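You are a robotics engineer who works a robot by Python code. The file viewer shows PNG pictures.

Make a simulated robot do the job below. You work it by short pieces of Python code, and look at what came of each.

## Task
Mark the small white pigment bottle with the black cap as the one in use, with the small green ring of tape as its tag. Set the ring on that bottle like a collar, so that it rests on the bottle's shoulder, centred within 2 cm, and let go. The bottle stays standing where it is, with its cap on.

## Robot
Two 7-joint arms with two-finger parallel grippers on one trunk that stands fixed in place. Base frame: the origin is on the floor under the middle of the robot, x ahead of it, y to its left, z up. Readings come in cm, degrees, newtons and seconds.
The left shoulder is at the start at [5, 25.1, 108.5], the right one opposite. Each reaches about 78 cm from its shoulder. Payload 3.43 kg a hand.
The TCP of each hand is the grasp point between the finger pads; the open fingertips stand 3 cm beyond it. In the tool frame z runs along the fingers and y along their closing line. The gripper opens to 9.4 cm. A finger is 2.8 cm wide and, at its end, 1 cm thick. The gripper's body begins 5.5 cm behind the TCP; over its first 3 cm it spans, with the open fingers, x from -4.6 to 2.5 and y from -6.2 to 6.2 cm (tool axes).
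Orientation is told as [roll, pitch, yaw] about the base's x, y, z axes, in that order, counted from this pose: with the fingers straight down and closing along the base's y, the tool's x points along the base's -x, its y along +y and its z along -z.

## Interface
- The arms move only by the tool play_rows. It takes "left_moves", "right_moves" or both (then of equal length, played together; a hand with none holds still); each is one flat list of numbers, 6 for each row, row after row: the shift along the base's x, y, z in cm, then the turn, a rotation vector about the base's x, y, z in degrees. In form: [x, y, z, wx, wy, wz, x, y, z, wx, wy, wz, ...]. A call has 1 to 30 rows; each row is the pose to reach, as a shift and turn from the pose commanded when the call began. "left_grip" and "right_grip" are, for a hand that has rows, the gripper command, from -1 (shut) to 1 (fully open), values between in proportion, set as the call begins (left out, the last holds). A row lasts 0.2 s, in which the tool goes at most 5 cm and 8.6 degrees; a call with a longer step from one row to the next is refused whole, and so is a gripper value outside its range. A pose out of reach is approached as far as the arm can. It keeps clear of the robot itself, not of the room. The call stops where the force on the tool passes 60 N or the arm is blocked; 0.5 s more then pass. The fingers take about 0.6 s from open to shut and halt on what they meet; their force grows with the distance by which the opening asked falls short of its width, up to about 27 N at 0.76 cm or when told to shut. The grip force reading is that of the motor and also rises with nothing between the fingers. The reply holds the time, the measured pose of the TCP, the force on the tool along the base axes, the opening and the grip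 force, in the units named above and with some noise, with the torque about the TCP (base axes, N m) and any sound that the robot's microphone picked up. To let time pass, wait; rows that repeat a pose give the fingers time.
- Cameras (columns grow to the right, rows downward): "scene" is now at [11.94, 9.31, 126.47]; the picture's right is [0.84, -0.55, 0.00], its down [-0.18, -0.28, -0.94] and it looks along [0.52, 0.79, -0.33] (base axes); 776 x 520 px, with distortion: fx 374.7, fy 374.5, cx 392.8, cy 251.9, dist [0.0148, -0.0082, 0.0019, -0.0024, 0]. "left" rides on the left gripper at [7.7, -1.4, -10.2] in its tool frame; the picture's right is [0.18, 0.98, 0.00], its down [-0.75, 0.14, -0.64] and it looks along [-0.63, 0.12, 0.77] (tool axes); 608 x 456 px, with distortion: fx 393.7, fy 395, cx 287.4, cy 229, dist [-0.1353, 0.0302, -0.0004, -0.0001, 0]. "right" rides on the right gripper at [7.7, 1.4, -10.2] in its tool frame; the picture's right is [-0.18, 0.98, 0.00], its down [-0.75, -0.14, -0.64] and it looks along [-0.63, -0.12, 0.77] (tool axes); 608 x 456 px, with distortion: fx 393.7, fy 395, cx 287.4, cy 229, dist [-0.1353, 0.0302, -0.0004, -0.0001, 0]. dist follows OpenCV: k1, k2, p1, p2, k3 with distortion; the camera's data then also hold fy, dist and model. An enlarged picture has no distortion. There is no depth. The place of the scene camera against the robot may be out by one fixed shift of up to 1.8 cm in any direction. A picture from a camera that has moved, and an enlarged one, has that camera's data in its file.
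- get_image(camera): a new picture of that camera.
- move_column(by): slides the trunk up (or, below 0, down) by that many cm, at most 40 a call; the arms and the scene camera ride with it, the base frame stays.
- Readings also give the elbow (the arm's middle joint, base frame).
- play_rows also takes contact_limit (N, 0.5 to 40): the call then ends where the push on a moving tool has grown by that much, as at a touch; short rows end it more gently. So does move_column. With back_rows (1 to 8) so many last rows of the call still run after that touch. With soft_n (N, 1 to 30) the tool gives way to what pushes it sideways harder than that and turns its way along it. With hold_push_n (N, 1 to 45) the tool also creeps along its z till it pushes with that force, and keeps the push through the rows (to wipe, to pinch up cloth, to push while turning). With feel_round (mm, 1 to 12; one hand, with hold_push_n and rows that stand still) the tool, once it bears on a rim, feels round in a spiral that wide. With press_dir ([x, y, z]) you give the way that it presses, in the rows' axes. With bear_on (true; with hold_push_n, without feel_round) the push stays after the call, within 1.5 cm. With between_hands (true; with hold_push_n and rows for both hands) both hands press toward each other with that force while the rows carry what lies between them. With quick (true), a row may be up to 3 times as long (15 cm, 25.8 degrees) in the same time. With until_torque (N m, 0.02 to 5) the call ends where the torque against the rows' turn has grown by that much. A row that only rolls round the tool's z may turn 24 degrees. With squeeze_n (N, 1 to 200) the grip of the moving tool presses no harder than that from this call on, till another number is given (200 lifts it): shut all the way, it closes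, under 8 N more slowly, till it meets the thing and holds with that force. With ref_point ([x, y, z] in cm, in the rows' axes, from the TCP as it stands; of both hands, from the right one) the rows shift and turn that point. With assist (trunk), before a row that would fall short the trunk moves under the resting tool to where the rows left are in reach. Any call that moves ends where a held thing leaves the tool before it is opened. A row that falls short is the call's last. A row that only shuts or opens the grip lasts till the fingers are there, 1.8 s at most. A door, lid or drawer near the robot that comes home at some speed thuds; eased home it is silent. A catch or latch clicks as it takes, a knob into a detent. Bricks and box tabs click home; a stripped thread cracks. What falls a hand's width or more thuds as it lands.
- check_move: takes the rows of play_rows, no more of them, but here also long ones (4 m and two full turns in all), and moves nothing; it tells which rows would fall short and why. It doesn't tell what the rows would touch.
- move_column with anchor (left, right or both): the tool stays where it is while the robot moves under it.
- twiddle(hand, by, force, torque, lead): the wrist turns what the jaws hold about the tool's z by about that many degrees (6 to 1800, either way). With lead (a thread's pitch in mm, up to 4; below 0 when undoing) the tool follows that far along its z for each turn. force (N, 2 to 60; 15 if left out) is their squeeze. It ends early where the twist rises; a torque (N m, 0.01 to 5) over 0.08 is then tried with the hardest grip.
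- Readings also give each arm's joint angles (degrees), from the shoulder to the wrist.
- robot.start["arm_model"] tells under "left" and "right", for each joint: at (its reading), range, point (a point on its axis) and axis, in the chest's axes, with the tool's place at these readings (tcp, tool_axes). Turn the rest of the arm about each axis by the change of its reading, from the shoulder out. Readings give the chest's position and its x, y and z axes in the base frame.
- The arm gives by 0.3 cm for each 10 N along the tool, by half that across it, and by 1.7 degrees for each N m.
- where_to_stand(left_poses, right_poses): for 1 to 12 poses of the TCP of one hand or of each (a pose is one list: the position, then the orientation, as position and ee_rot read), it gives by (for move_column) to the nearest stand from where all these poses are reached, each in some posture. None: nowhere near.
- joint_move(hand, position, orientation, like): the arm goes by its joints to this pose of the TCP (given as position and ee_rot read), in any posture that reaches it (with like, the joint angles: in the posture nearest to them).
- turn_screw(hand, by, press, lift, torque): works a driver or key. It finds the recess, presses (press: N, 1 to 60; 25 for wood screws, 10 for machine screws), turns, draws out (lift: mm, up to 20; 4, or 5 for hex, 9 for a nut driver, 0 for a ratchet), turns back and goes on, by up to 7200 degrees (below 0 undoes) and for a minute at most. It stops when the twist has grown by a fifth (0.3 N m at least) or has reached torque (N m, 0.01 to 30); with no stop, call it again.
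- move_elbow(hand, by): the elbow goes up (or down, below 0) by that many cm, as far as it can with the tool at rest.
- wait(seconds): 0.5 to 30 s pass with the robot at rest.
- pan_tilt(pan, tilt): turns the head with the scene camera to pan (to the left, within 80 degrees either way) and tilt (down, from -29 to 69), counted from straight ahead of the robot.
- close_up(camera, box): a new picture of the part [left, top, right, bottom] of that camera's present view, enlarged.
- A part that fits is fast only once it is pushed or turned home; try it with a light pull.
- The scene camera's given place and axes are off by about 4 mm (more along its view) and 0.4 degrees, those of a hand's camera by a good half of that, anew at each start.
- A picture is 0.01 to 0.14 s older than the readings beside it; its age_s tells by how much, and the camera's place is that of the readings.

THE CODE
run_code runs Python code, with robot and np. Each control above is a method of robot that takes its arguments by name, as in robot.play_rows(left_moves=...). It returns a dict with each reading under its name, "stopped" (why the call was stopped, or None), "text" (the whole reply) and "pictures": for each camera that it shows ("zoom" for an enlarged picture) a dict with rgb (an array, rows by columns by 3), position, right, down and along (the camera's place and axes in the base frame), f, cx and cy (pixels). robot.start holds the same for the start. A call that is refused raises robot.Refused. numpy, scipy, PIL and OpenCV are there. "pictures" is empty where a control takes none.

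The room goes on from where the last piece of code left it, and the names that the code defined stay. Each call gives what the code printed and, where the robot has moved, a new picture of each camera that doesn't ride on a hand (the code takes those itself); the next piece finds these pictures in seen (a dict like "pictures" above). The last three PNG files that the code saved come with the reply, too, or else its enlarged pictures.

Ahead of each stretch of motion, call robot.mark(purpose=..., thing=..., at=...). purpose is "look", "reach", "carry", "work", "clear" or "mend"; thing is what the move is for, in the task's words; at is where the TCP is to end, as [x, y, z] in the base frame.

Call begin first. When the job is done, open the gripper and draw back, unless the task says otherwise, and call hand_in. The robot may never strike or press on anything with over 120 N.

Request:
begin()

```text
The code runs in /workdir/runs/start0.
time_s: 0.0
left_position: [15.92, 58.27, 116.33]
left_ee_rot: [-0.1, 0.0, 0.1]
left_contact_force: [0.0, -0.1, 0.5]
left_wrist_torque: [0.03, -0.03, -0.04]
left_width: 9.39
left_grasp_force: 0.0
left_joint angles: [129.0, 11.3, 63.1, 90.6, 50.4, 103.6, 63.8]
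left_elbow: [27.05, 32.74, 127.42]
right_position: [27.62, 3.95, 116.35]
right_ee_rot: [0.1, -0.2, 0.0]
right_contact_force: [0.1, -0.1, -0.6]
right_wrist_torque: [0.0, 0.0, 0.0]
right_width: 9.39
right_grasp_force: 0.1
right_joint angles: [129.8, 1.5, -78.3, 85.9, 129.8, -102.5, 93.2]
right_elbow: [27.81, -24.13, 127.91]
trunk travel left (down, up): [-30.0, 13.2]
chest position: [-0.07, -0.02, 108.42]
chest axes: [[1.0, 0.0, 0.0], [0.0, 1.0, 0.0], [0.0, 0.0, 1.0]]
head pan, tilt: [56.8, 19.5]
at 0 s; pictures: scene
```

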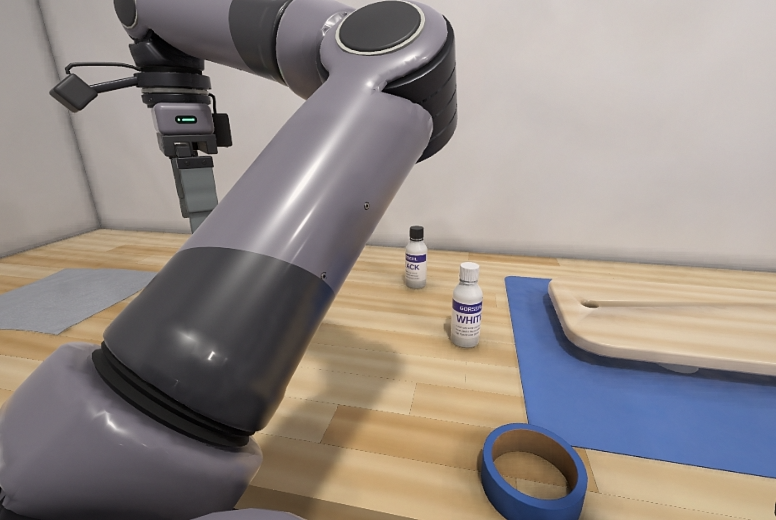

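```python
import numpy as np, cv2
from PIL import Image
print(robot.start.keys())
print(robot.start['arm_model'])
def sv(p,name): Image.fromarray(p['rgb']).save(name)
for c in ['left','right']:
    r=robot.get_image(camera=c)
    p=r['pictures'][c]; sv(p,c+'.png')
    print({k:v for k,v in p.items() if k!='rgb'})
print({k:v for k,v in robot.start['pictures']['scene'].items() if k!='rgb'})
```

```text
dict_keys(['stopped', 'text', 'time_s', 'left_position', 'left_ee_rot', 'left_contact_force', 'left_wrist_torque', 'left_width', 'left_grasp_force', 'left_joint angles', 'left_elbow', 'right_position', 'right_ee_rot', 'right_contact_force', 'right_wrist_torque', 'right_width', 'right_grasp_force', 'right_joint angles', 'right_elbow', 'trunk travel left (down, up)', 'chest position', 'chest axes', 'head pan, tilt', 'pictures', 'arm_model'])
{'left': {'at': [128.99, 11.35, 63.07, 90.55, 50.41, 103.61, 63.82], 'range': [[-66.0, 170.0], [-23.0, 147.0], [-147.0, 147.0], [2.0, 144.0], [-164.0, 164.0], [-115.0, 115.0], [-172.0, 172.0]], 'point': [[5.0, 18.67, 0.0], [5.0, 25.11, 0.0], [11.8, 26.87, 5.51], [26.84, 32.72, 18.84], [24.4, 41.17, 22.25], [16.01, 58.25, 26.87], [16.01, 58.25, 21.37]], 'axis': [[0.0, -1.0, 0.0], [-0.6292, 0.0, 0.7773], [-0.7621, -0.1968, -0.6169], [-0.4917, -0.4441, 0.749], [0.4286, -0.8722, -0.2357], [-0.8975, -0.4411, 0.0001], [0.0003, -0.0003, 1.0]], 'slides': [False, False, False, False, False, False, False], 'tcp': [16.0, 58.25, 7.87], 'tool_axes': [[-1.0, 0.0, 0.0003], [0.0, 1.0, 0.0003], [-0.0003, 0.0003, -1.0]]}, 'right': {'at': [129.8, 1.55, -78.27, 85.94, 129.81, -102.51, 93.18], 'range': [[-66.0, 170.0], [-23.0, 147.0], [-147.0, 147.0], [2.0, 144.0], [-164.0, 164.0], [-115.0, 115.0], [-172.0, 172.0]], 'point': [[5.0, -18.67, 0.0], [5.0, -25.11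, 0.0], [11.86, -25.36, 5.71], [27.64, -23.96, 19.39], [28.68, -15.17, 22.65], [27.59, 3.91, 26.92], [27.6, 3.92, 21.42]], 'axis': [[0.0, -1.0, 0.0], [0.6401, 0.0, -0.7683], [0.768, -0.027, 0.6399], [-0.6309, -0.2033, 0.7487], [-0.0552, 0.9744, 0.218], [0.9984, 0.0562, 0.0015], [0.0014, 0.0016, -1.0]], 'slides': [False, False, False, False, False, False, False], 'tcp': [27.62, 3.94, 7.92], 'tool_axes': [[-1.0, -0.0008, -0.0014], [-0.0008, 1.0, 0.0016], [0.0014, 0.0016, -1.0]]}}
{'position': array([  8.26,  56.82, 126.6 ]), 'right': array([-0.1844,  0.9828,  0.0017]), 'down': array([0.7546, 0.1405, 0.6409]), 'along': array([ 0.6297,  0.1194, -0.7676]), 'f': 393.7, 'cx': 287.4, 'cy': 229.0, 'fy': 395.0, 'dist': array([-1.353e-01,  3.020e-02, -4.000e-04, -1.000e-04,  0.000e+00]), 'model': 'radial', 'age_s': 0.039}
{'position': array([ 20.06,   5.3 , 126.48]), 'right': array([0.1824, 0.9833, 0.0021]), 'down': array([ 0.7534, -0.1412,  0.6423]), 'along': array([ 0.6318, -0.1156, -0.7665]), 'f': 393.7, 'cx': 287.4, 'cy': 229.0, 'fy': 395.0, 'dist': array([-1.353e-01,  3.020e-02, -4.000e-04, -1.000e-04,  0.000e+00]), 'model': 'radial', 'age_s': 0.041}
{'position': array([ 11.94,   9.31, 126.47]), 'right': array([ 0.8363, -0.5483,  0.    ]), 'down': array([-0.183 , -0.2791, -0.9427]), 'along': array([ 0.5168,  0.7883, -0.3337]), 'f': 374.7, 'cx': 392.8, 'cy': 251.9, 'fy': 374.5, 'dist': array([ 0.0148, -0.0082,  0.0019, -0.0024,  0.    ]), 'model': 'radial', 'age_s': 0.031}
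at 0 s; pictures: left.png, right.png
```

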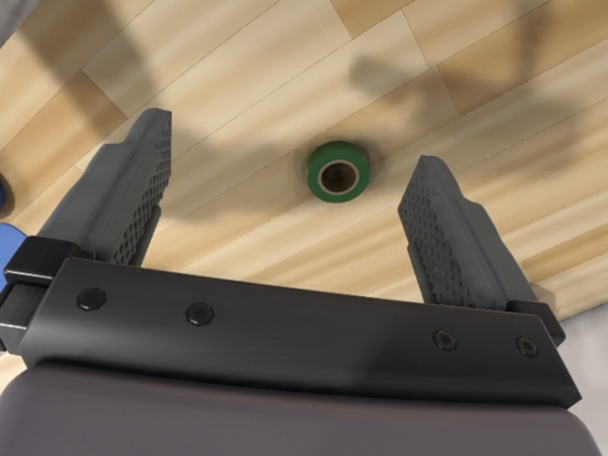

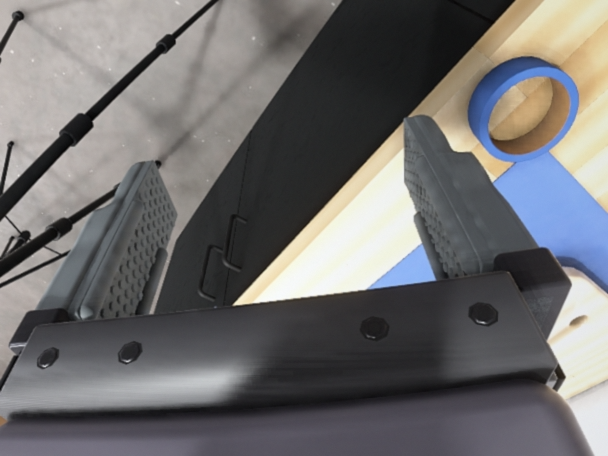

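```python
def ray(p,u,v):
    if 'dist' in p and p['dist'] is not None and np.any(p['dist']):
        K=np.array([[p['f'],0,p['cx']],[0,p.get('fy',p['f']),p['cy']],[0,0,1]])
        x,y=cv2.undistortPointsIter(np.array([[[u,v]]],float),K,np.array(p['dist']),None,None,(3,100,1e-9))[0,0]
    else:
        x=(u-p['cx'])/p['f']; y=(v-p['cy'])/p.get('fy',p['f'])
    d=np.array(p['right'])*x+np.array(p['down'])*y+np.array(p['along'])
    return np.array(p['position'],float), d/np.linalg.norm(d)
def onz(p,u,v,z):
    o,d=ray(p,u,v); return o+d*(z-o[2])/d[2]
def tri(rs):
    A=np.zeros((3,3));b=np.zeros(3)
    for o,d in rs:
        M=np.eye(3)-np.outer(d,d);A+=M;b+=M@o
    x=np.linalg.solve(A,b)
    return x,[np.linalg.norm(np.cross(x-o,d)) for o,d in rs]
def proj(p,X):
    X=np.atleast_2d(X)-np.array(p['position'])
    R=np.array([p['right'],p['down'],p['along']])
    K=np.array([[p['f'],0,p['cx']],[0,p.get('fy',p['f']),p['cy']],[0,0,1]])
    d=np.array(p['dist']) if p.get('dist') is not None else np.zeros(5)
    return cv2.projectPoints((X@R.T).astype(float),np.zeros(3),np.zeros(3),K,d)[0][:,0]
S0=robot.get_image(camera='scene')['pictures']['scene']
L0=robot.get_image(camera='left')['pictures']['left']
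R0=robot.get_image(camera='right')['pictures']['right']
print(tri([ray(S0,534,462),ray(R0,528,109)]))
zs=robot.close_up(camera='scene',box=[370,210,530,360])['pictures']['zoom']; sv(zs,'zs.png')
zl=robot.close_up(camera='left',box=[288,130,390,215])['pictures']['zoom']; sv(zl,'zl.png')
print({k:v for k,v in zs.items() if k!='rgb'}, zs['rgb'].shape)
print({k:v for k,v in zl.items() if k!='rgb'}, zl['rgb'].shape)
```

```text
(array([34.65175034, 22.14023859, 99.13947334]), [np.float64(0.6942332725067081), np.float64(0.6942332725066959)])
{'position': array([ 11.94,   9.31, 126.47]), 'right': array([ 0.8363, -0.5483,  0.    ]), 'down': array([-0.183 , -0.2791, -0.9427]), 'along': array([ 0.5168,  0.7883, -0.3337]), 'f': 1298.6, 'cx': 189.3, 'cy': 145.6, 'age_s': 0.031} (519, 776, 3)
{'position': array([  8.26,  56.82, 126.6 ]), 'right': array([-0.1844,  0.9828,  0.0017]), 'down': array([0.7546, 0.1405, 0.6409]), 'along': array([ 0.6297,  0.1194, -0.7676]), 'f': 2069.9, 'cx': 27.9, 'cy': 527.8, 'age_s': 0.039} (454, 608, 3)
at 0 s; pictures: zs.png, zl.png
```

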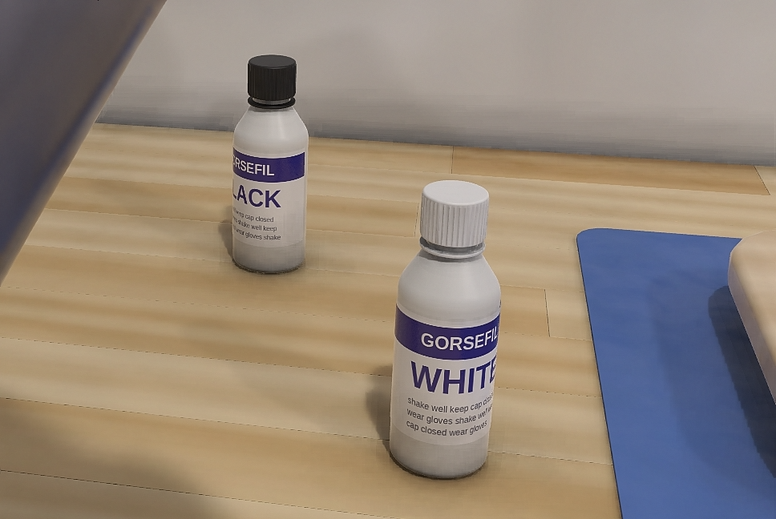

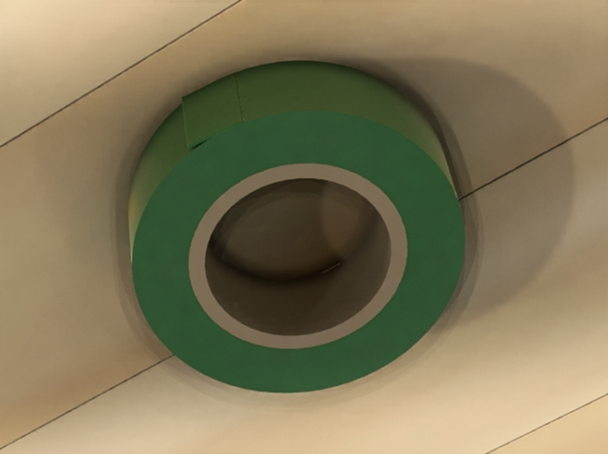

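```python
za=robot.close_up(camera='left',box=[0,150,160,290])['pictures']['zoom']; sv(za,'za.png')
zb=robot.close_up(camera='right',box=[400,30,608,230])['pictures']['zoom']; sv(zb,'zb.png')
zc=robot.close_up(camera='scene',box=[440,380,650,520])['pictures']['zoom']; sv(zc,'zc.png')
for z in (za,zb,zc): print({k:v for k,v in z.items() if k!='rgb'}, z['rgb'].shape)
```

```text
{'position': array([  8.26,  56.82, 126.6 ]), 'right': array([-0.1844,  0.9828,  0.0017]), 'down': array([0.7546, 0.1405, 0.6409]), 'along': array([ 0.6297,  0.1194, -0.7676]), 'f': 1184.4, 'cx': 966.7, 'cy': 256.1, 'age_s': 0.039} (454, 608, 3)
{'position': array([ 20.06,   5.3 , 126.48]), 'right': array([0.1824, 0.9833, 0.0021]), 'down': array([ 0.7534, -0.1412,  0.6423]), 'along': array([ 0.6318, -0.1156, -0.7665]), 'f': 792.5, 'cx': -139.9, 'cy': 451.7, 'age_s': 0.041} (454, 608, 3)
{'position': array([ 11.94,   9.31, 126.47]), 'right': array([ 0.8363, -0.5483,  0.    ]), 'down': array([-0.183 , -0.2791, -0.9427]), 'along': array([ 0.5168,  0.7883, -0.3337]), 'f': 1387.7, 'cx': -175.0, 'cy': -468.6, 'age_s': 0.031} (519, 776, 3)
at 0 s; pictures: za.png, zb.png, zc.png
```

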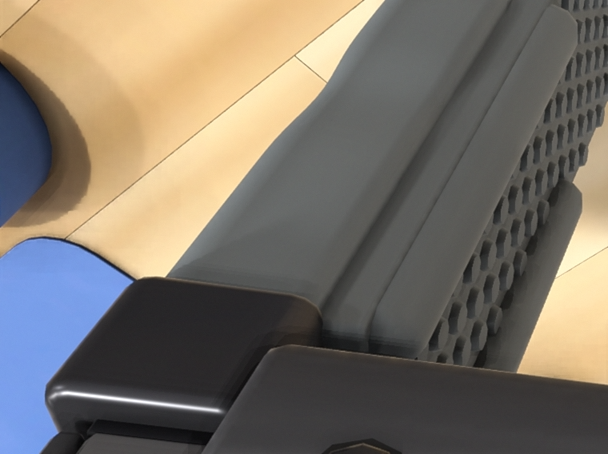

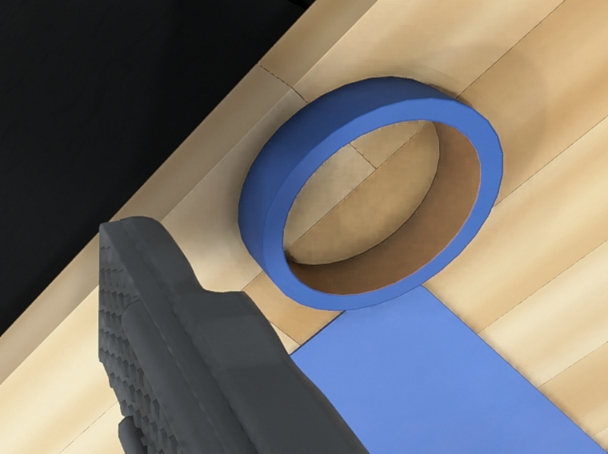

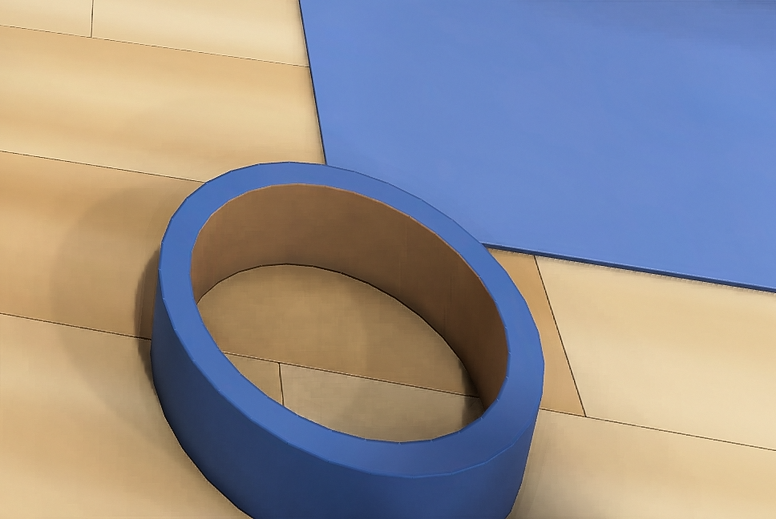

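```python
print(tri([ray(zc,279,363),ray(zb,376,168)]))
for z in [93,94,95,96,97]:
    a=onz(zb,424,285,z);b=onz(zb,606,452,z); d=(b-a)/np.linalg.norm(b-a); n=np.array([-d[1],d[0],0])
    print(z,'dir',d.round(3),[(round((onz(za,*q,z)-a)@n,2)) for q in [(70,242),(135,279)]],[(round((onz(zc,*q,z)-a)@n,2)) for q in [(300,0),(326,164)]])
    # plank line
    print('   ',onz(za,66,238,z).round(2),onz(za,294,57,z).round(2),onz(zb,492,207,z).round(2),onz(zb,608,118,z).round(2),onz(zc,0,152,z).round(2),onz(zc,204,182,z).round(2))
```

```text
(array([35.87013077, 24.48383803, 94.37329878]), [np.float64(0.5653277088113364), np.float64(0.5653277088113395)])
93 dir [0.711 0.703 0.   ] [np.float64(2.07), np.float64(2.36)] [np.float64(-0.18), np.float64(-0.13)]
    [40.98 29.63 93.  ] [31.56 39.09 93.  ] [38.99 30.05 93.  ] [35.8 33.5 93. ] [35.89 35.65 93.  ] [40.39 31.22 93.  ]
94 dir [0.711 0.703 0.   ] [np.float64(3.34), np.float64(3.63)] [np.float64(0.09), np.float64(0.13)]
    [40.01 30.44 94.  ] [30.86 39.62 94.  ] [38.43 29.31 94.  ] [35.33 32.66 94.  ] [35.17 34.86 94.  ] [39.54 30.56 94.  ]
95 dir [0.711 0.703 0.   ] [np.float64(4.62), np.float64(4.89)] [np.float64(0.35), np.float64(0.39)]
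    [39.04 31.25 95.  ] [30.17 40.14 95.  ] [37.86 28.57 95.  ] [34.86 31.82 95.  ] [34.46 34.07 95.  ] [38.69 29.91 95.  ]
96 dir [0.711 0.703 0.   ] [np.float64(5.89), np.float64(6.16)] [np.float64(0.61), np.float64(0.65)]
    [38.06 32.06 96.  ] [29.48 40.67 96.  ] [37.29 27.83 96.  ] [34.39 30.98 96.  ] [33.74 33.29 96.  ] [37.84 29.25 96.  ]
97 dir [0.711 0.703 0.   ] [np.float64(7.17), np.float64(7.43)] [np.float64(0.87), np.float64(0.91)]
    [37.09 32.87 97.  ] [28.78 41.2  97.  ] [36.73 27.09 97.  ] [33.92 30.13 97.  ] [33.03 32.5  97.  ] [36.99 28.6  97.  ]
at 0 s; pictures: none, as the robot has not moved
```

```python
def ortho(p,z,x0=0,x1=80,y0=10,y1=90,s=10,shift=(0,0,0)):
    xs=np.arange(x1,x0,-1/s); ys=np.arange(y1,y0,-1/s)
    X,Y=np.meshgrid(xs,ys,indexing='ij')
    P=np.stack([X.ravel(),Y.ravel(),np.full(X.size,z)],1)-np.array(shift)
    R=np.array([p['right'],p['down'],p['along']])
    C=(P-np.array(p['position']))@R.T
    x=C[:,0]/C[:,2];y=C[:,1]/C[:,2]
    r2=x*x+y*y
    bad=(C[:,2]<1)|(r2>1.9)
    if p.get('dist') is not None:
        k1,k2,p1,p2,k3=p['dist']; g=1+k1*r2+k2*r2**2
        x,y=x*g+2*p1*x*y+p2*(r2+2*x*x), y*g+p1*(r2+2*y*y)+2*p2*x*y
    u=x*p['f']+p['cx']; v=y*p.get('fy',p['f'])+p['cy']; u[bad]=-10
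    return cv2.remap(p['rgb'],u.reshape(X.shape).astype('f4'),v.reshape(X.shape).astype('f4'),cv2.INTER_CUBIC)
for n,p in (('oS',S0),('oL',L0),('oR',R0)):
    Image.fromarray(ortho(p,91.4,0,90,5,95,10)).save(n+'.png')
```

```text
at 0 s; pictures: oS.png, oL.png, oR.png
```

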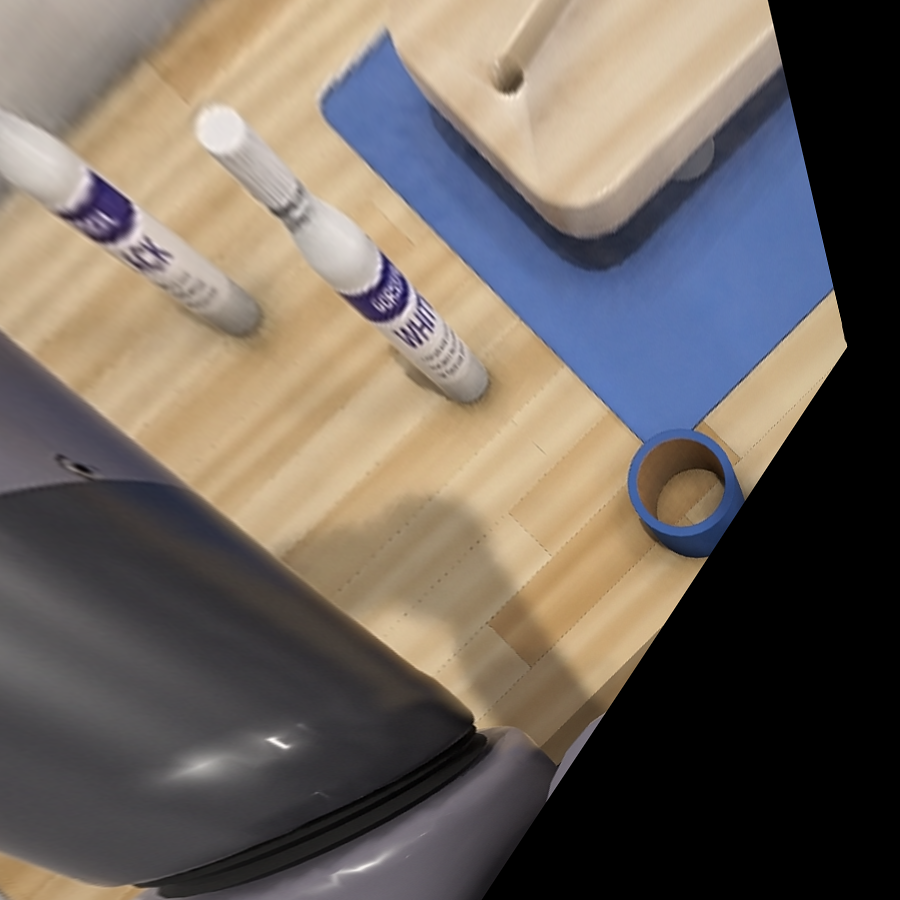

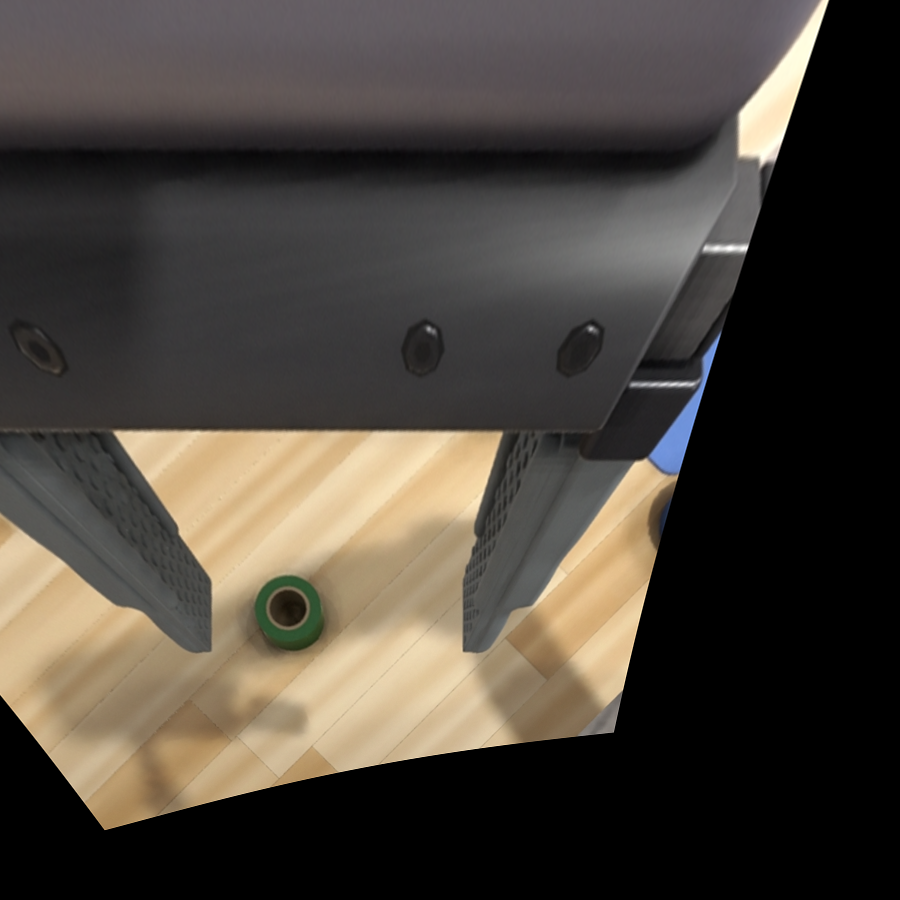

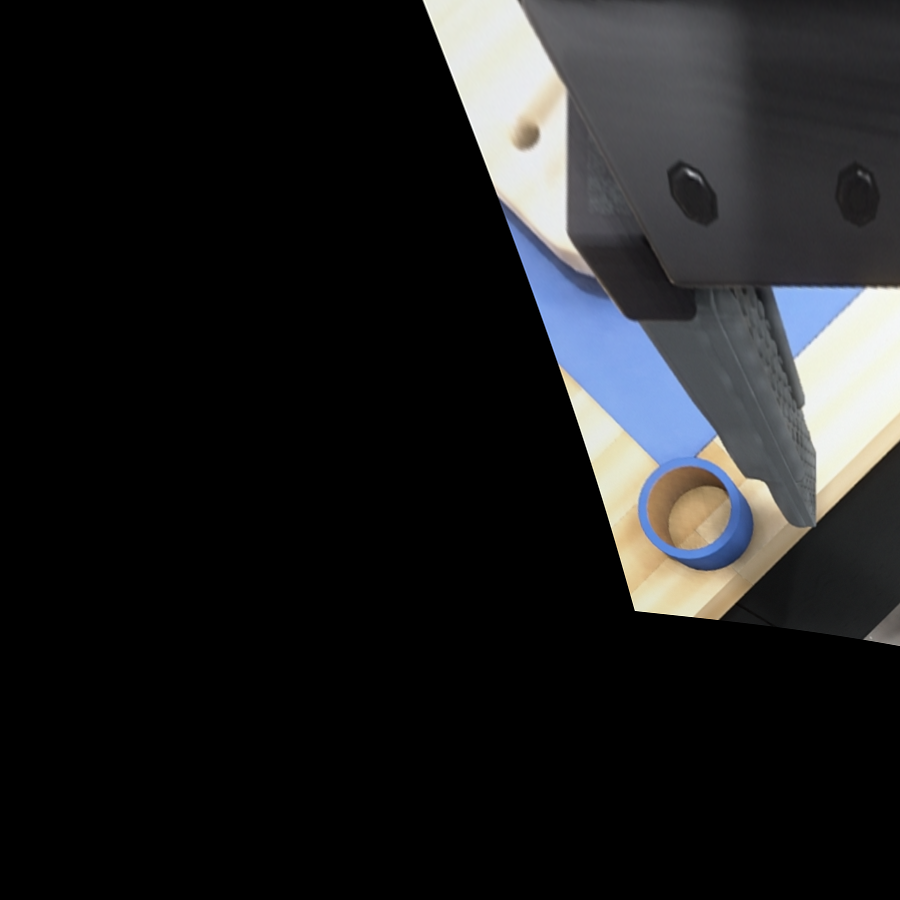

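```python
print(proj(S0,[[27.6,46.1,91.4],[23.5,41.9,91.4],[34.6,40,91.4]]), proj(L0,[[26.1,44.4,91.4],[22.1,40.3,91.4],[32.9,38.3,91.4]]))
zd=robot.close_up(camera='scene',box=[290,360,450,480])['pictures']['zoom']; sv(zd,'zd.png')
ze=robot.close_up(camera='left',box=[10,30,170,160])['pictures']['zoom']; sv(ze,'ze.png')
zf=robot.close_up(camera='scene',box=[380,215,460,300])['pictures']['zoom']; sv(zf,'zf.png')
```

```text
[[338.04330353 405.68643631]
 [321.2234465  441.99453209]
 [409.40996979 412.72000971]] [[126.41634485 116.38758101]
 [ 80.57825367  69.99191384]
 [ 74.30624173 167.37011418]]
at 0 s; pictures: zd.png, ze.png, zf.png
```

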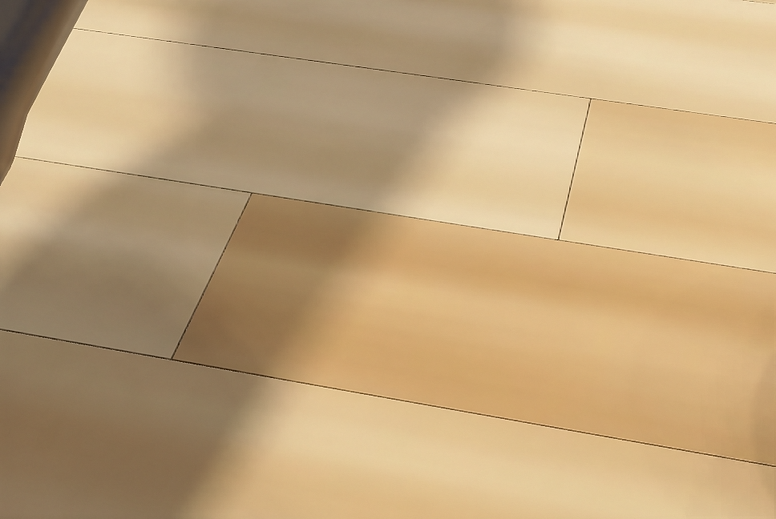

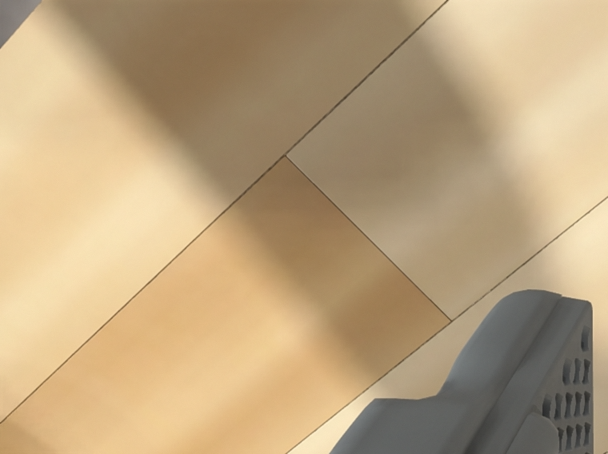

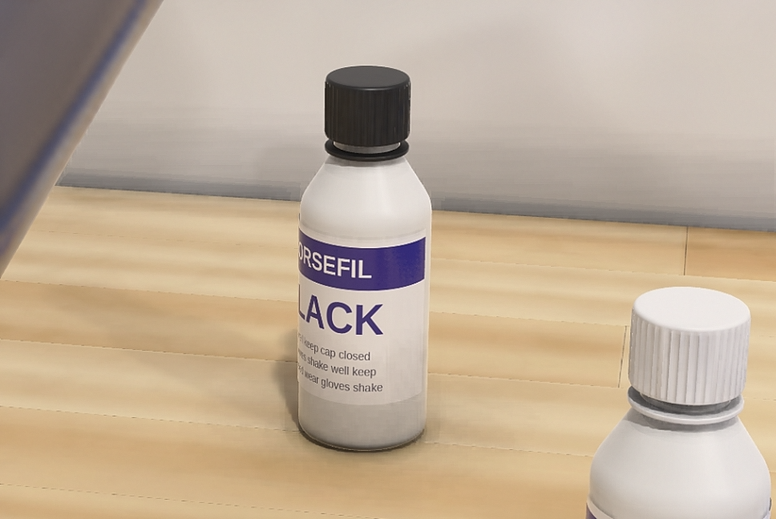

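```python
from scipy.optimize import least_squares
pairs=[((zd,251,193),(ze,451.5,321)),((zd,171.5,358.5),(ze,286,155.5)),((zd,559,239.5),(za,294,57)),((zc,279,363),(zb,376,168))]
def res(x):
    z=x[0];s=x[1:4];r=[]
    for a,b in pairs:
        pa=onz(a[0],a[1],a[2],z-s[2])+s; pb=onz(b[0],b[1],b[2],z); r+=list((pa-pb)[:2])
    a=onz(zb,424,285,z+.2);b=onz(zb,606,452,z+.2); d=(b-a)/np.linalg.norm(b-a); n=np.array([-d[1],d[0],0])
    r+=[(onz(za,135,279,z+.2)-a)@n,(onz(zc,300,0,z+.2-s[2])+s-a)@n]
    r+=list(s*0.1)
    return r
f=least_squares(res,[91.4,0,0,0]);print(f.x,np.round(f.fun,2))
ZT=f.x[0];SH=f.x[1:]
def sh(p): 
    q=dict(p);q['position']=np.array(p['position'])+SH;return q
# ring
def circ(P):
    P=np.array(P)[:,:2];A=np.c_[2*P,np.ones(len(P))];x=np.linalg.lstsq(A,(P**2).sum(1),rcond=None)[0];return x[:2],np.sqrt(x[2]+x[:2]@x[:2])
outer=[(133,270),(464,235),(290,392),(305,111),(190,152),(410,143),(400,350),(170,348)]
inner=[(205,262),(391,250),(290,335),(305,178),(237,203),(362,195),(360,308),(225,308)]
bot=[(300,60),(183,104),(400,97),(240,68)]
for h in (1.5,1.9,2.3,2.6):
    c,r=circ([onz(zl,*q,ZT+h) for q in outer]);ci,ri=circ([onz(zl,*q,ZT+h) for q in inner])
    print(h,c.round(2),2*r,ci.round(2),2*ri,[round(np.linalg.norm(onz(zl,*q,ZT)[:2]-c),2) for q in bot])
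# bottle
q=sh(zf)
fr=onz(q,362,451,ZT); o=q['position']; d=(fr-o);d[2]=0;D=np.linalg.norm(d);d/=D
def at(u,v,Dd):
    o,r=ray(q,u,v);return o+r*Dd/(r@d)
Db=D+2.2
print('front',fr,'centre',o+d*Db)
print('body w',np.linalg.norm(at(298,420,Db)-at(427,420,Db)),'cap w',np.linalg.norm(at(325,110,Db)-at(410,110,Db)))
for n,v in (('top',76),('capbottom',138),('collar',150),('sh0',162),('sh1',205)): print(n,at(367,v,Db))
```

```text
[91.08269884 -0.55142504 -0.29942389 -1.71331227] [ 0.11  0.06  0.11  0.07  0.04  0.09 -0.27 -0.2   0.19 -0.02 -0.06 -0.03
 -0.17]
1.5 [28.54 65.96] 6.332874222433088 [28.55 65.99] 3.547840505790403 [np.float64(3.42), np.float64(3.35), np.float64(3.26), np.float64(3.47)]
1.9 [28.31 65.85] 6.258407712664294 [28.31 65.88] 3.5061224342785082 [np.float64(3.17), np.float64(3.12), np.float64(3.1), np.float64(3.21)]
2.3 [28.07 65.74] 6.183941202893532 [28.07 65.77] 3.464404362769253 [np.float64(2.91), np.float64(2.9), np.float64(2.95), np.float64(2.95)]
2.6 [27.89 65.66] 6.12809132056756 [27.89 65.69] 3.4331158091330742 [np.float64(2.73), np.float64(2.73), np.float64(2.85), np.float64(2.75)]
front [54.82584373 66.43339908 91.08269884] centre [ 56.15307096  68.1879554  124.75668773]
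body w 4.555527404609093 cap w 2.8598808431389955
top [ 56.06152479  68.25720514 103.87479256]
capbottom [ 56.09821153  68.2294536  101.69926905]
collar [ 56.10539217  68.22402183 101.27345714]
sh0 [ 56.11259909  68.21857019 100.84608685]
sh1 [56.1386419 68.1988702 99.3017478]
at 0 s; pictures: none, as the robot has not moved
```

```python
from scipy.spatial.transform import Rotation as Rot, Slerp
R0t=np.diag([-1.,1,-1])
def Rtool(rpy): return Rot.from_euler('xyz',rpy,degrees=True).as_matrix()@R0t
def rpy(R): return Rot.from_matrix(R@R0t.T).as_euler('xyz',degrees=True)
def Rtilt(az,t):
    a,t=np.radians([az,t]);h=np.array([np.cos(a),np.sin(a),0]);u=np.array([0,0,1.])
    z=h*np.sin(t)-u*np.cos(t);x=h*np.cos(t)+u*np.sin(t);return np.c_[x,np.cross(z,x),z]
def rect(p,O,A,B,a0,a1,b0,b1,s):
    aa=np.arange(a0,a1,1/s);bb=np.arange(b0,b1,1/s);Bb,Aa=np.meshgrid(bb,aa,indexing='ij')
    P=O+Aa.reshape(-1,1)*A+Bb.reshape(-1,1)*B
    uv=proj(p,P).reshape(*Aa.shape,2).astype('f4')
    im=cv2.remap(p['rgb'],uv[...,0],uv[...,1],cv2.INTER_CUBIC).copy()
    for a in range(int(np.ceil(a0)),int(a1)+1): cv2.line(im,(int((a-a0)*s),0),(int((a-a0)*s),im.shape[0]),(255,0,0) if a==0 else (255,255,0),1)
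    for b in range(int(np.ceil(b0)),int(b1)+1): cv2.line(im,(0,int((b-b0)*s)),(im.shape[1],int((b-b0)*s)),(255,0,0) if b==0 else (255,255,0),1)
    return im
T=np.array(robot.start['left_position']);R=Rtool(robot.start['left_ee_rot'])
im=np.hstack([rect(L0,T+R[:,1]*y,R[:,0],R[:,2],-3,3,-4,4,60) for y in (-4.7,4.7)])
Image.fromarray(im).save('f.png')
for t in (35,40,45,50):
    poses=[list(np.array([27.8,65,94.5]))+list(rpy(Rtilt(55,t))),list(np.array([55.3,67.5,110]))+list(rpy(Rtilt(42,t))),list(np.array([55.3,67.5,103]))+list(rpy(Rtilt(42,t)))]
    print(t,robot.where_to_stand(left_poses=[[float(v) for v in p] for p in poses])['text'])
```

```text
35 by: 10.0
40 by: 10.0
45 by: 10.0
50 by: 10.0
at 0 s; pictures: scene, f.png
```

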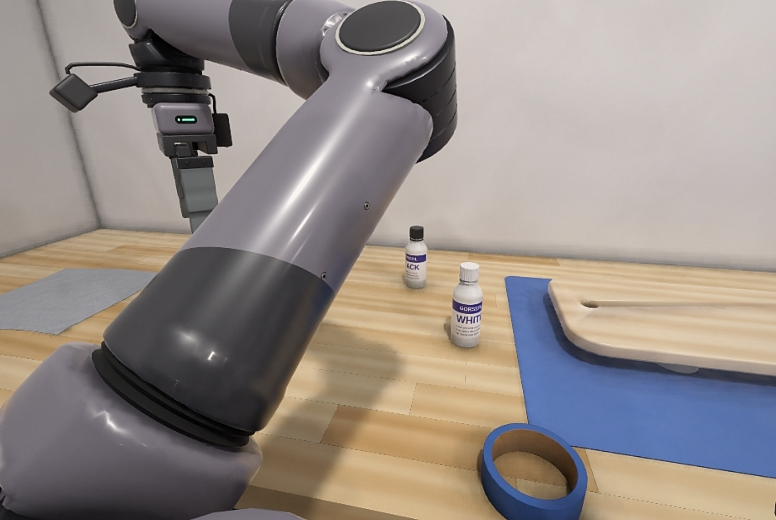

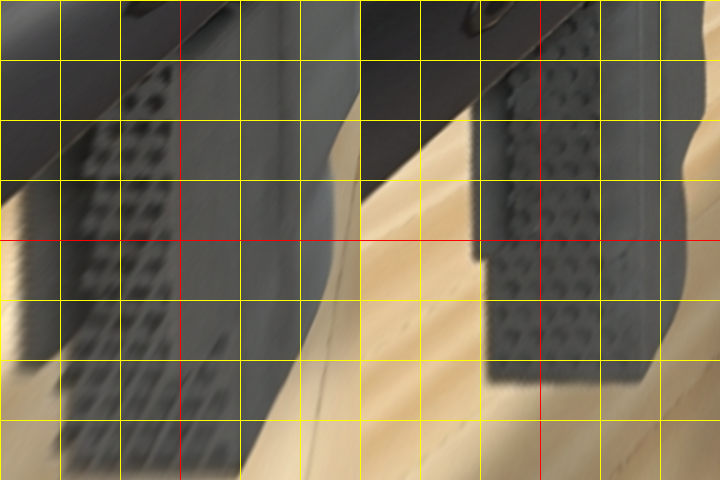

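```python
def fl(a): return [float(v) for v in np.ravel(a)]
for t in (35,45,55):
    for P,az in (([27.8,65,94.5],55),([27.8,65,94.5],40),([27.8,65,94.5],70),([55.3,67.5,110],42),([55.3,67.5,103],42)):
        print(t,P,az,robot.where_to_stand(left_poses=[fl(list(P)+list(rpy(Rtilt(az,t))))])['text'])
def rowsto(T0,R0,lst):
    out=[]
    for P,Rm in lst: out+=fl(np.array(P)-T0)+fl(Rot.from_matrix(Rm@R0.T).as_rotvec(degrees=True))
    return out
T=np.array(robot.start['left_position']);R=Rtool(robot.start['left_ee_rot'])
print(robot.check_move(left_moves=rowsto(T,R,[([27.8,65,102],Rtilt(55,45)),([27.8,65,94.5],Rtilt(55,45)),([30,65,110],Rtilt(55,45)),([55.3,67.5,110],Rtilt(42,45)),([55.3,67.5,103],Rtilt(42,45))]))['text'])
```

```text
35 [27.8, 65, 94.5] 55 by: 0.0
35 [27.8, 65, 94.5] 40 by: 0.0
35 [27.8, 65, 94.5] 70 by: 0.0
35 [55.3, 67.5, 110] 42 by: 10.0
35 [55.3, 67.5, 103] 42 by: 10.0
45 [27.8, 65, 94.5] 55 by: 0.0
45 [27.8, 65, 94.5] 40 by: 0.0
45 [27.8, 65, 94.5] 70 by: 0.0
45 [55.3, 67.5, 110] 42 by: 10.0
45 [55.3, 67.5, 103] 42 by: 10.0
55 [27.8, 65, 94.5] 55 by: 0.0
55 [27.8, 65, 94.5] 40 by: 0.0
55 [27.8, 65, 94.5] 70 by: 0.0
55 [55.3, 67.5, 110] 42 by: 10.0
55 [55.3, 67.5, 103] 42 by: 0.0
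every row is in reach
at 0 s; pictures: scene
```

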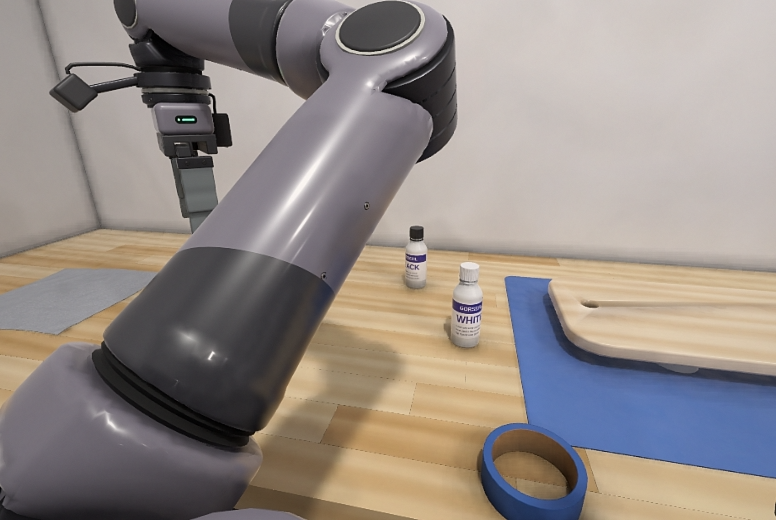

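```python
TILT=50
cmdP=np.array([15.95,58.26,116.33]);cmdR=Rtool([0,0,0])
def prof(n,a=0.25):
    t=(np.arange(n)+.5)/n; v=np.minimum(1,np.minimum(t,1-t)/a); s=np.cumsum(v); return s/s[-1]
def bez(C,s):
    C=[np.array(c,float) for c in C]
    while len(C)>1: C=[C[i]*(1-s)+C[i+1]*s for i in range(len(C)-1)]
    return C[0]
def plan(ctrl,R1,n,a=0.25):
    sl=Slerp([0,1],Rot.from_matrix([cmdR,R1]))
    return [(bez([cmdP]+ctrl,s),sl(min(s,1)).as_matrix()) for s in prof(n,a)]
def go(lst,**k):
    global cmdP,cmdR,last
    last=robot.play_rows(left_moves=rowsto(cmdP,cmdR,lst),**k)
    if not last['stopped']: cmdP,cmdR=np.array(lst[-1][0]),lst[-1][1]
    print('\n'.join(l for l in last['text'].split('\n') if not l.startswith('right')))
    print('cmd',cmdP.round(2),rpy(cmdR).round(1))
    return last
AZ=55;h=np.array([np.cos(np.radians(AZ)),np.sin(np.radians(AZ)),0])
ring=np.array([28.3,65.85,ZT])
G=ring-1.2*h+[0,0,3.4]
pre=G-2*h+[0,0,6]
lst=plan([np.array([21,60,113]),pre],Rtilt(AZ,TILT),22)
print(robot.check_move(left_moves=rowsto(cmdP,cmdR,lst))['text'])
robot.mark(purpose='reach',thing='small green ring of tape',at=fl(G))
go(lst,left_grip=1)
L1=robot.get_image(camera='left')['pictures']['left'];sv(L1,'L1.png')
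print(proj(L1,[ring+[0,0,1.95]]))
```

```text
every row is in reach
time_s: 4.9
left_position: [26.51, 63.22, 100.5]
left_ee_rot: [0.3, 50.1, -125.0]
left_contact_force: [0.0, 0.4, 0.3]
left_wrist_torque: [0.0, 0.01, 0.02]
left_width: 9.39
left_grasp_force: 0.0
left_joint angles: [127.0, 2.1, 100.1, 127.3, 124.5, 52.8, -99.8]
left_elbow: [28.89, 28.22, 125.88]
left joints allow a turn about the tool's z of: [140.0, -330.0]
trunk travel left (down, up): [-30.0, 13.2]
chest position: [-0.08, -0.02, 108.44]
chest axes: [[1.0, 0.0, 0.0001], [0.0, 1.0, 0.0], [-0.0001, 0.0, 1.0]]
head pan, tilt: [56.8, 19.5]
cmd [ 26.46  63.23 100.48] [   0.   50. -125.]
[[272.4727521  181.83589588]]
at 5 s; pictures: scene, L1.png
```

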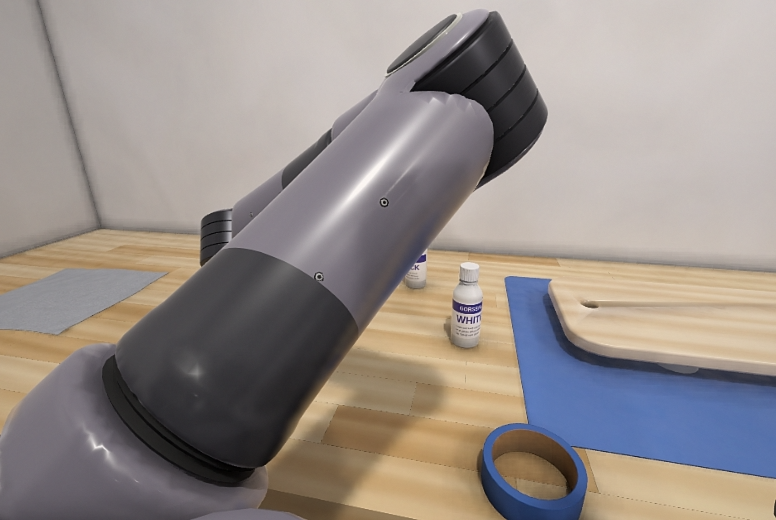

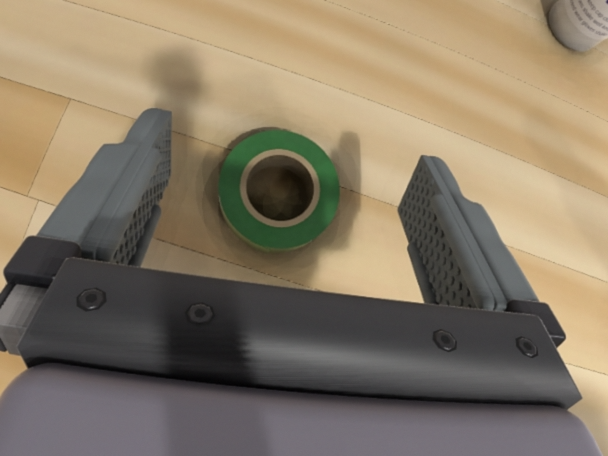

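```python
z1=robot.close_up(camera='left',box=[200,115,360,265])['pictures']['zoom'];sv(z1,'z1.png')
def holepts(p,seed):
    # boundary between green top and pale core
    im=cv2.GaussianBlur(p['rgb'].astype('f4'),(0,0),1.0)
    g=im[...,1]-im[...,0]
    pts=[];out=[]
    for a in np.linspace(0,2*np.pi,72,endpoint=False):
        r=np.arange(20,300,.25);u=seed[0]+r*np.cos(a);v=seed[1]+r*np.sin(a)
        val=cv2.remap(g,u[None].astype('f4'),v[None].astype('f4'),cv2.INTER_LINEAR)[0]
        k=np.nonzero(val>18)[0]
        if len(k): pts.append((u[k[0]],v[k[0]]))
    return pts
p0=holepts(zl,(298,255))
sd=proj(z1,[onz(L1,279,188,ZT+1.95)])[0];p1=holepts(z1,sd)
for zz in (92.4,92.7,93,93.3,93.6):
    print(zz,circ([onz(zl,*q,zz) for q in p0]),circ([onz(z1,*q,zz) for q in p1]))
print(onz(L1,578,32,ZT))
print({k:v for k,v in L1.items() if k!='rgb'})
```

```text
92.4 (array([28.66850457, 66.02634612]), np.float64(2.136689515403275)) (array([28.68962736, 65.52523816]), np.float64(2.2032600597288687))
92.7 (array([28.4894826, 65.9455887]), np.float64(2.1179466249179666)) (array([28.61591017, 65.46881133]), np.float64(2.1710956792931655))
93 (array([28.31046063, 65.86483128]), np.float64(2.099203734431169)) (array([28.54219299, 65.41238449]), np.float64(2.138931298859378))
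93.3 (array([28.13143866, 65.78407386]), np.float64(2.080460843945902)) (array([28.4684758 , 65.35595766]), np.float64(2.106766918426083))
93.6 (array([27.95241669, 65.70331643]), np.float64(2.0617179534582375)) (array([28.39475861, 65.29953082]), np.float64(2.074602537993085))
[57.09660616 66.80369228 91.08269884]
{'position': array([ 23.64,  61.66, 112.95]), 'right': array([ 0.8704, -0.4709,  0.1441]), 'down': array([-0.448 , -0.8786, -0.1652]), 'along': array([ 0.2044,  0.0793, -0.9757]), 'f': 393.7, 'cx': 287.4, 'cy': 229.0, 'fy': 395.0, 'dist': array([-1.353e-01,  3.020e-02, -4.000e-04, -1.000e-04,  0.000e+00]), 'model': 'radial', 'age_s': 0.021}
at 5 s; pictures: z1.png
```

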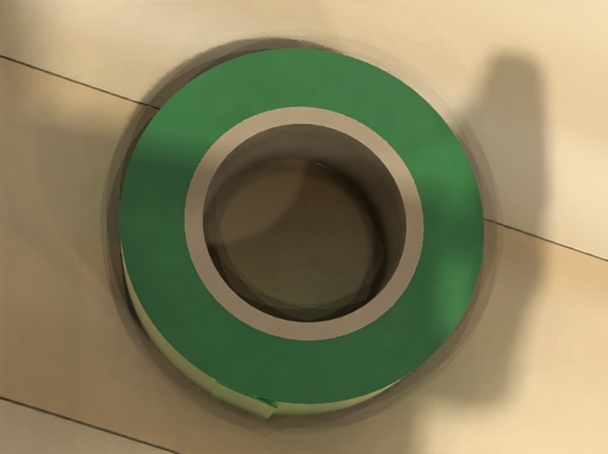

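```python
for q in [(70,99),(29,196),(38,202)]:
    P=onz(L1,*q,ZT);print(P,proj(L0,[P]))
Image.fromarray(np.hstack([ortho(L0,ZT,10,50,50,90,15),ortho(L1,ZT,10,50,50,90,15)])).save('o.png')
z2=robot.close_up(camera='left',box=[0,70,200,220])['pictures']['zoom'];sv(z2,'z2.png')
z3=robot.close_up(camera='left',box=[488,0,608,90])['pictures']['zoom'];sv(z3,'z3.png')
```

```text
[20.39989677 76.07411065 91.08269884] [[456.96032404 117.43308536]]
[16.15941049 71.664294   91.08269884] [[432.40414427  65.14604766]]
[16.489258   71.11226154 91.08269884] [[425.47417683  67.33398798]]
at 5 s; pictures: o.png, z2.png, z3.png
```

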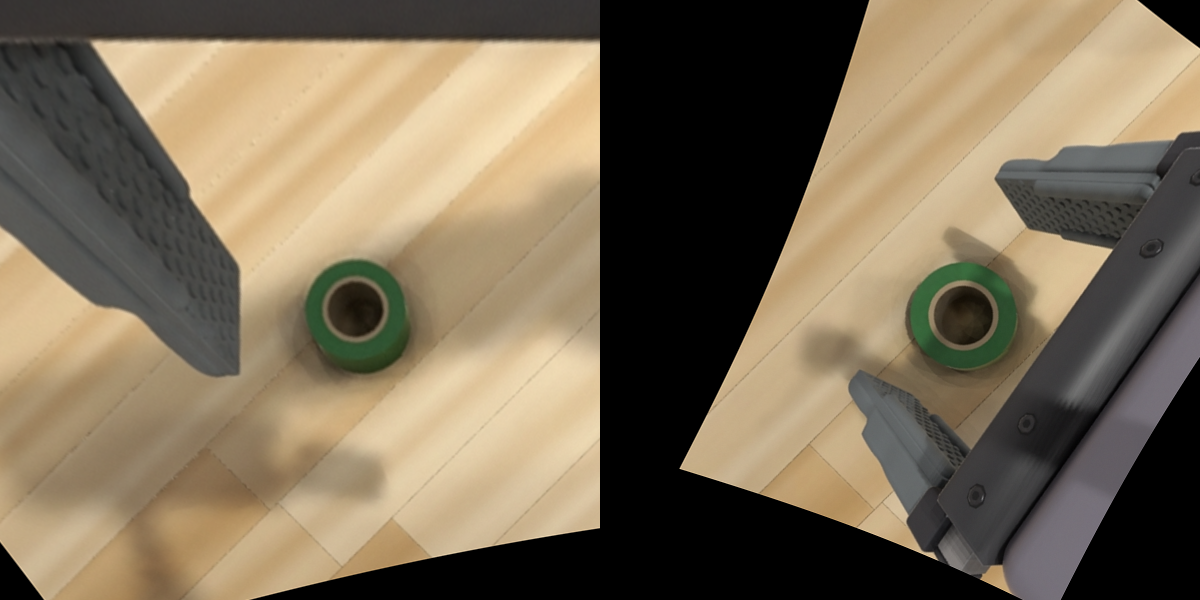

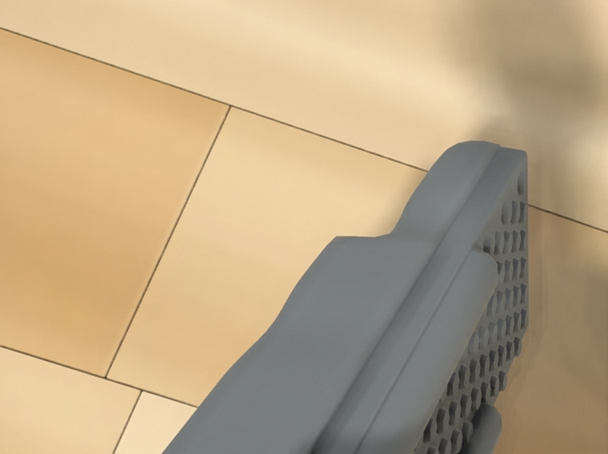

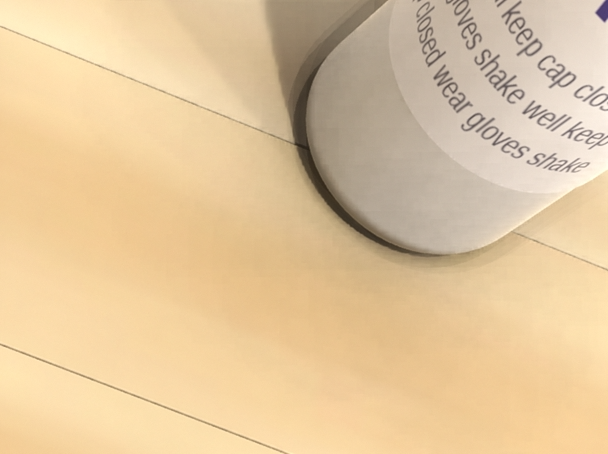

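```python
def corr(p,Rt,off=(0,-0.24,0)):
    q=dict(p);q['position']=np.array(p['position'])+Rt@np.array(off);return q
z3c=corr(z3,cmdR)
print('bottle foot',circ([onz(z3c,*q,ZT+.3) for q in [(306,125),(312,160),(333,197),(385,241),(440,255),(475,249)]]))
c,_=circ([onz(corr(z1,cmdR),*q,93.05) for q in p1]);print(c)
ring=np.array([c[0],c[1],ZT])
G=ring-1.2*h+[0,0,3.45]
lst=plan([G+[0,0,3],G],cmdR,8,0.35)
robot.mark(purpose='reach',thing='small green ring of tape',at=fl(G))
r=go(lst,contact_limit=6)
L2=robot.get_image(camera='left')['pictures']['left'];sv(L2,'L2.png')
```

```text
bottle foot (array([56.0816841 , 67.42986714]), np.float64(2.1861692421380954))
[28.3333103  65.54063836]
time_s: 8.3
left_position: [27.64, 64.43, 95.07]
left_ee_rot: [0.0, 50.3, -125.2]
left_contact_force: [0.8, -0.4, 3.1]
left_wrist_torque: [0.08, 0.03, 0.0]
left_width: 9.39
left_grasp_force: 0.1
left_joint angles: [118.5, 7.1, 107.1, 124.2, 136.6, 54.5, -104.3]
left_elbow: [30.96, 30.6, 121.92]
left joints allow a turn about the tool's z of: [130.0, -340.0]
trunk travel left (down, up): [-30.0, 13.2]
chest position: [-0.02, -0.11, 108.47]
chest axes: [[1.0, 0.0, 0.0001], [0.0, 1.0, 0.0003], [-0.0001, -0.0003, 1.0]]
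head pan, tilt: [56.8, 19.5]
stopped in row 8 (left hand): the force on the tool changed by as much as was asked; the commanded pose now lies on the row's line, as far along as the tool got
cmd [ 26.46  63.23 100.48] [   0.   50. -125.]
at 8 s; pictures: scene, L2.png
```

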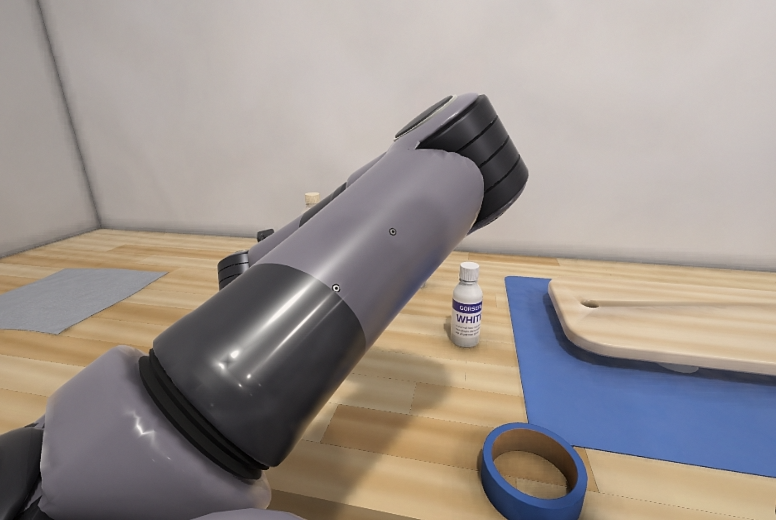

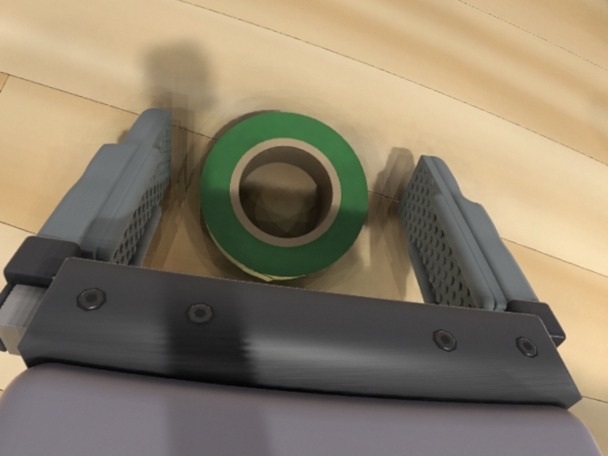

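```python
z4=robot.close_up(camera='left',box=[140,85,450,300])['pictures']['zoom'];sv(z4,'z4.png')
T2=np.array(last['left_position']);R2=Rtool(last['left_ee_rot'])
sd=proj(z4,[onz(L2,285,194,93.5)])[0];p2=holepts(z4,sd)
R1=Rtilt(AZ,TILT)
for zz in (93,93.3,93.6,93.9,94.2):
    print(zz,*[np.r_[circ([onz(corr(p,Rt),*q,zz) for q in pp])].round(3) for p,Rt,pp in ((zl,R0t,p0),(z1,R1,p1),(z4,R2,p2))])
print(np.array([p[0] for p in lst]).round(2))
```

```text
93 [28.31  65.625  2.099] [28.346 65.55   2.139] [28.361 65.543  2.193]
93.3 [28.131 65.544  2.08 ] [28.272 65.494  2.107] [28.284 65.49   2.148]
93.6 [27.952 65.463  2.062] [28.198 65.437  2.075] [28.208 65.438  2.103]
93.9 [27.773 65.383  2.043] [28.124 65.381  2.042] [28.131 65.385  2.058]
94.2 [27.594 65.302  2.024] [28.051 65.324  2.01 ] [28.055 65.332  2.012]
[[ 26.54  63.32 100.28]
 [ 26.77  63.57  99.67]
 [ 27.08  63.92  98.66]
 [ 27.35  64.23  97.52]
 [ 27.53  64.43  96.38]
 [ 27.62  64.53  95.35]
 [ 27.64  64.56  94.74]
 [ 27.65  64.56  94.53]]
at 8 s; pictures: z4.png
```

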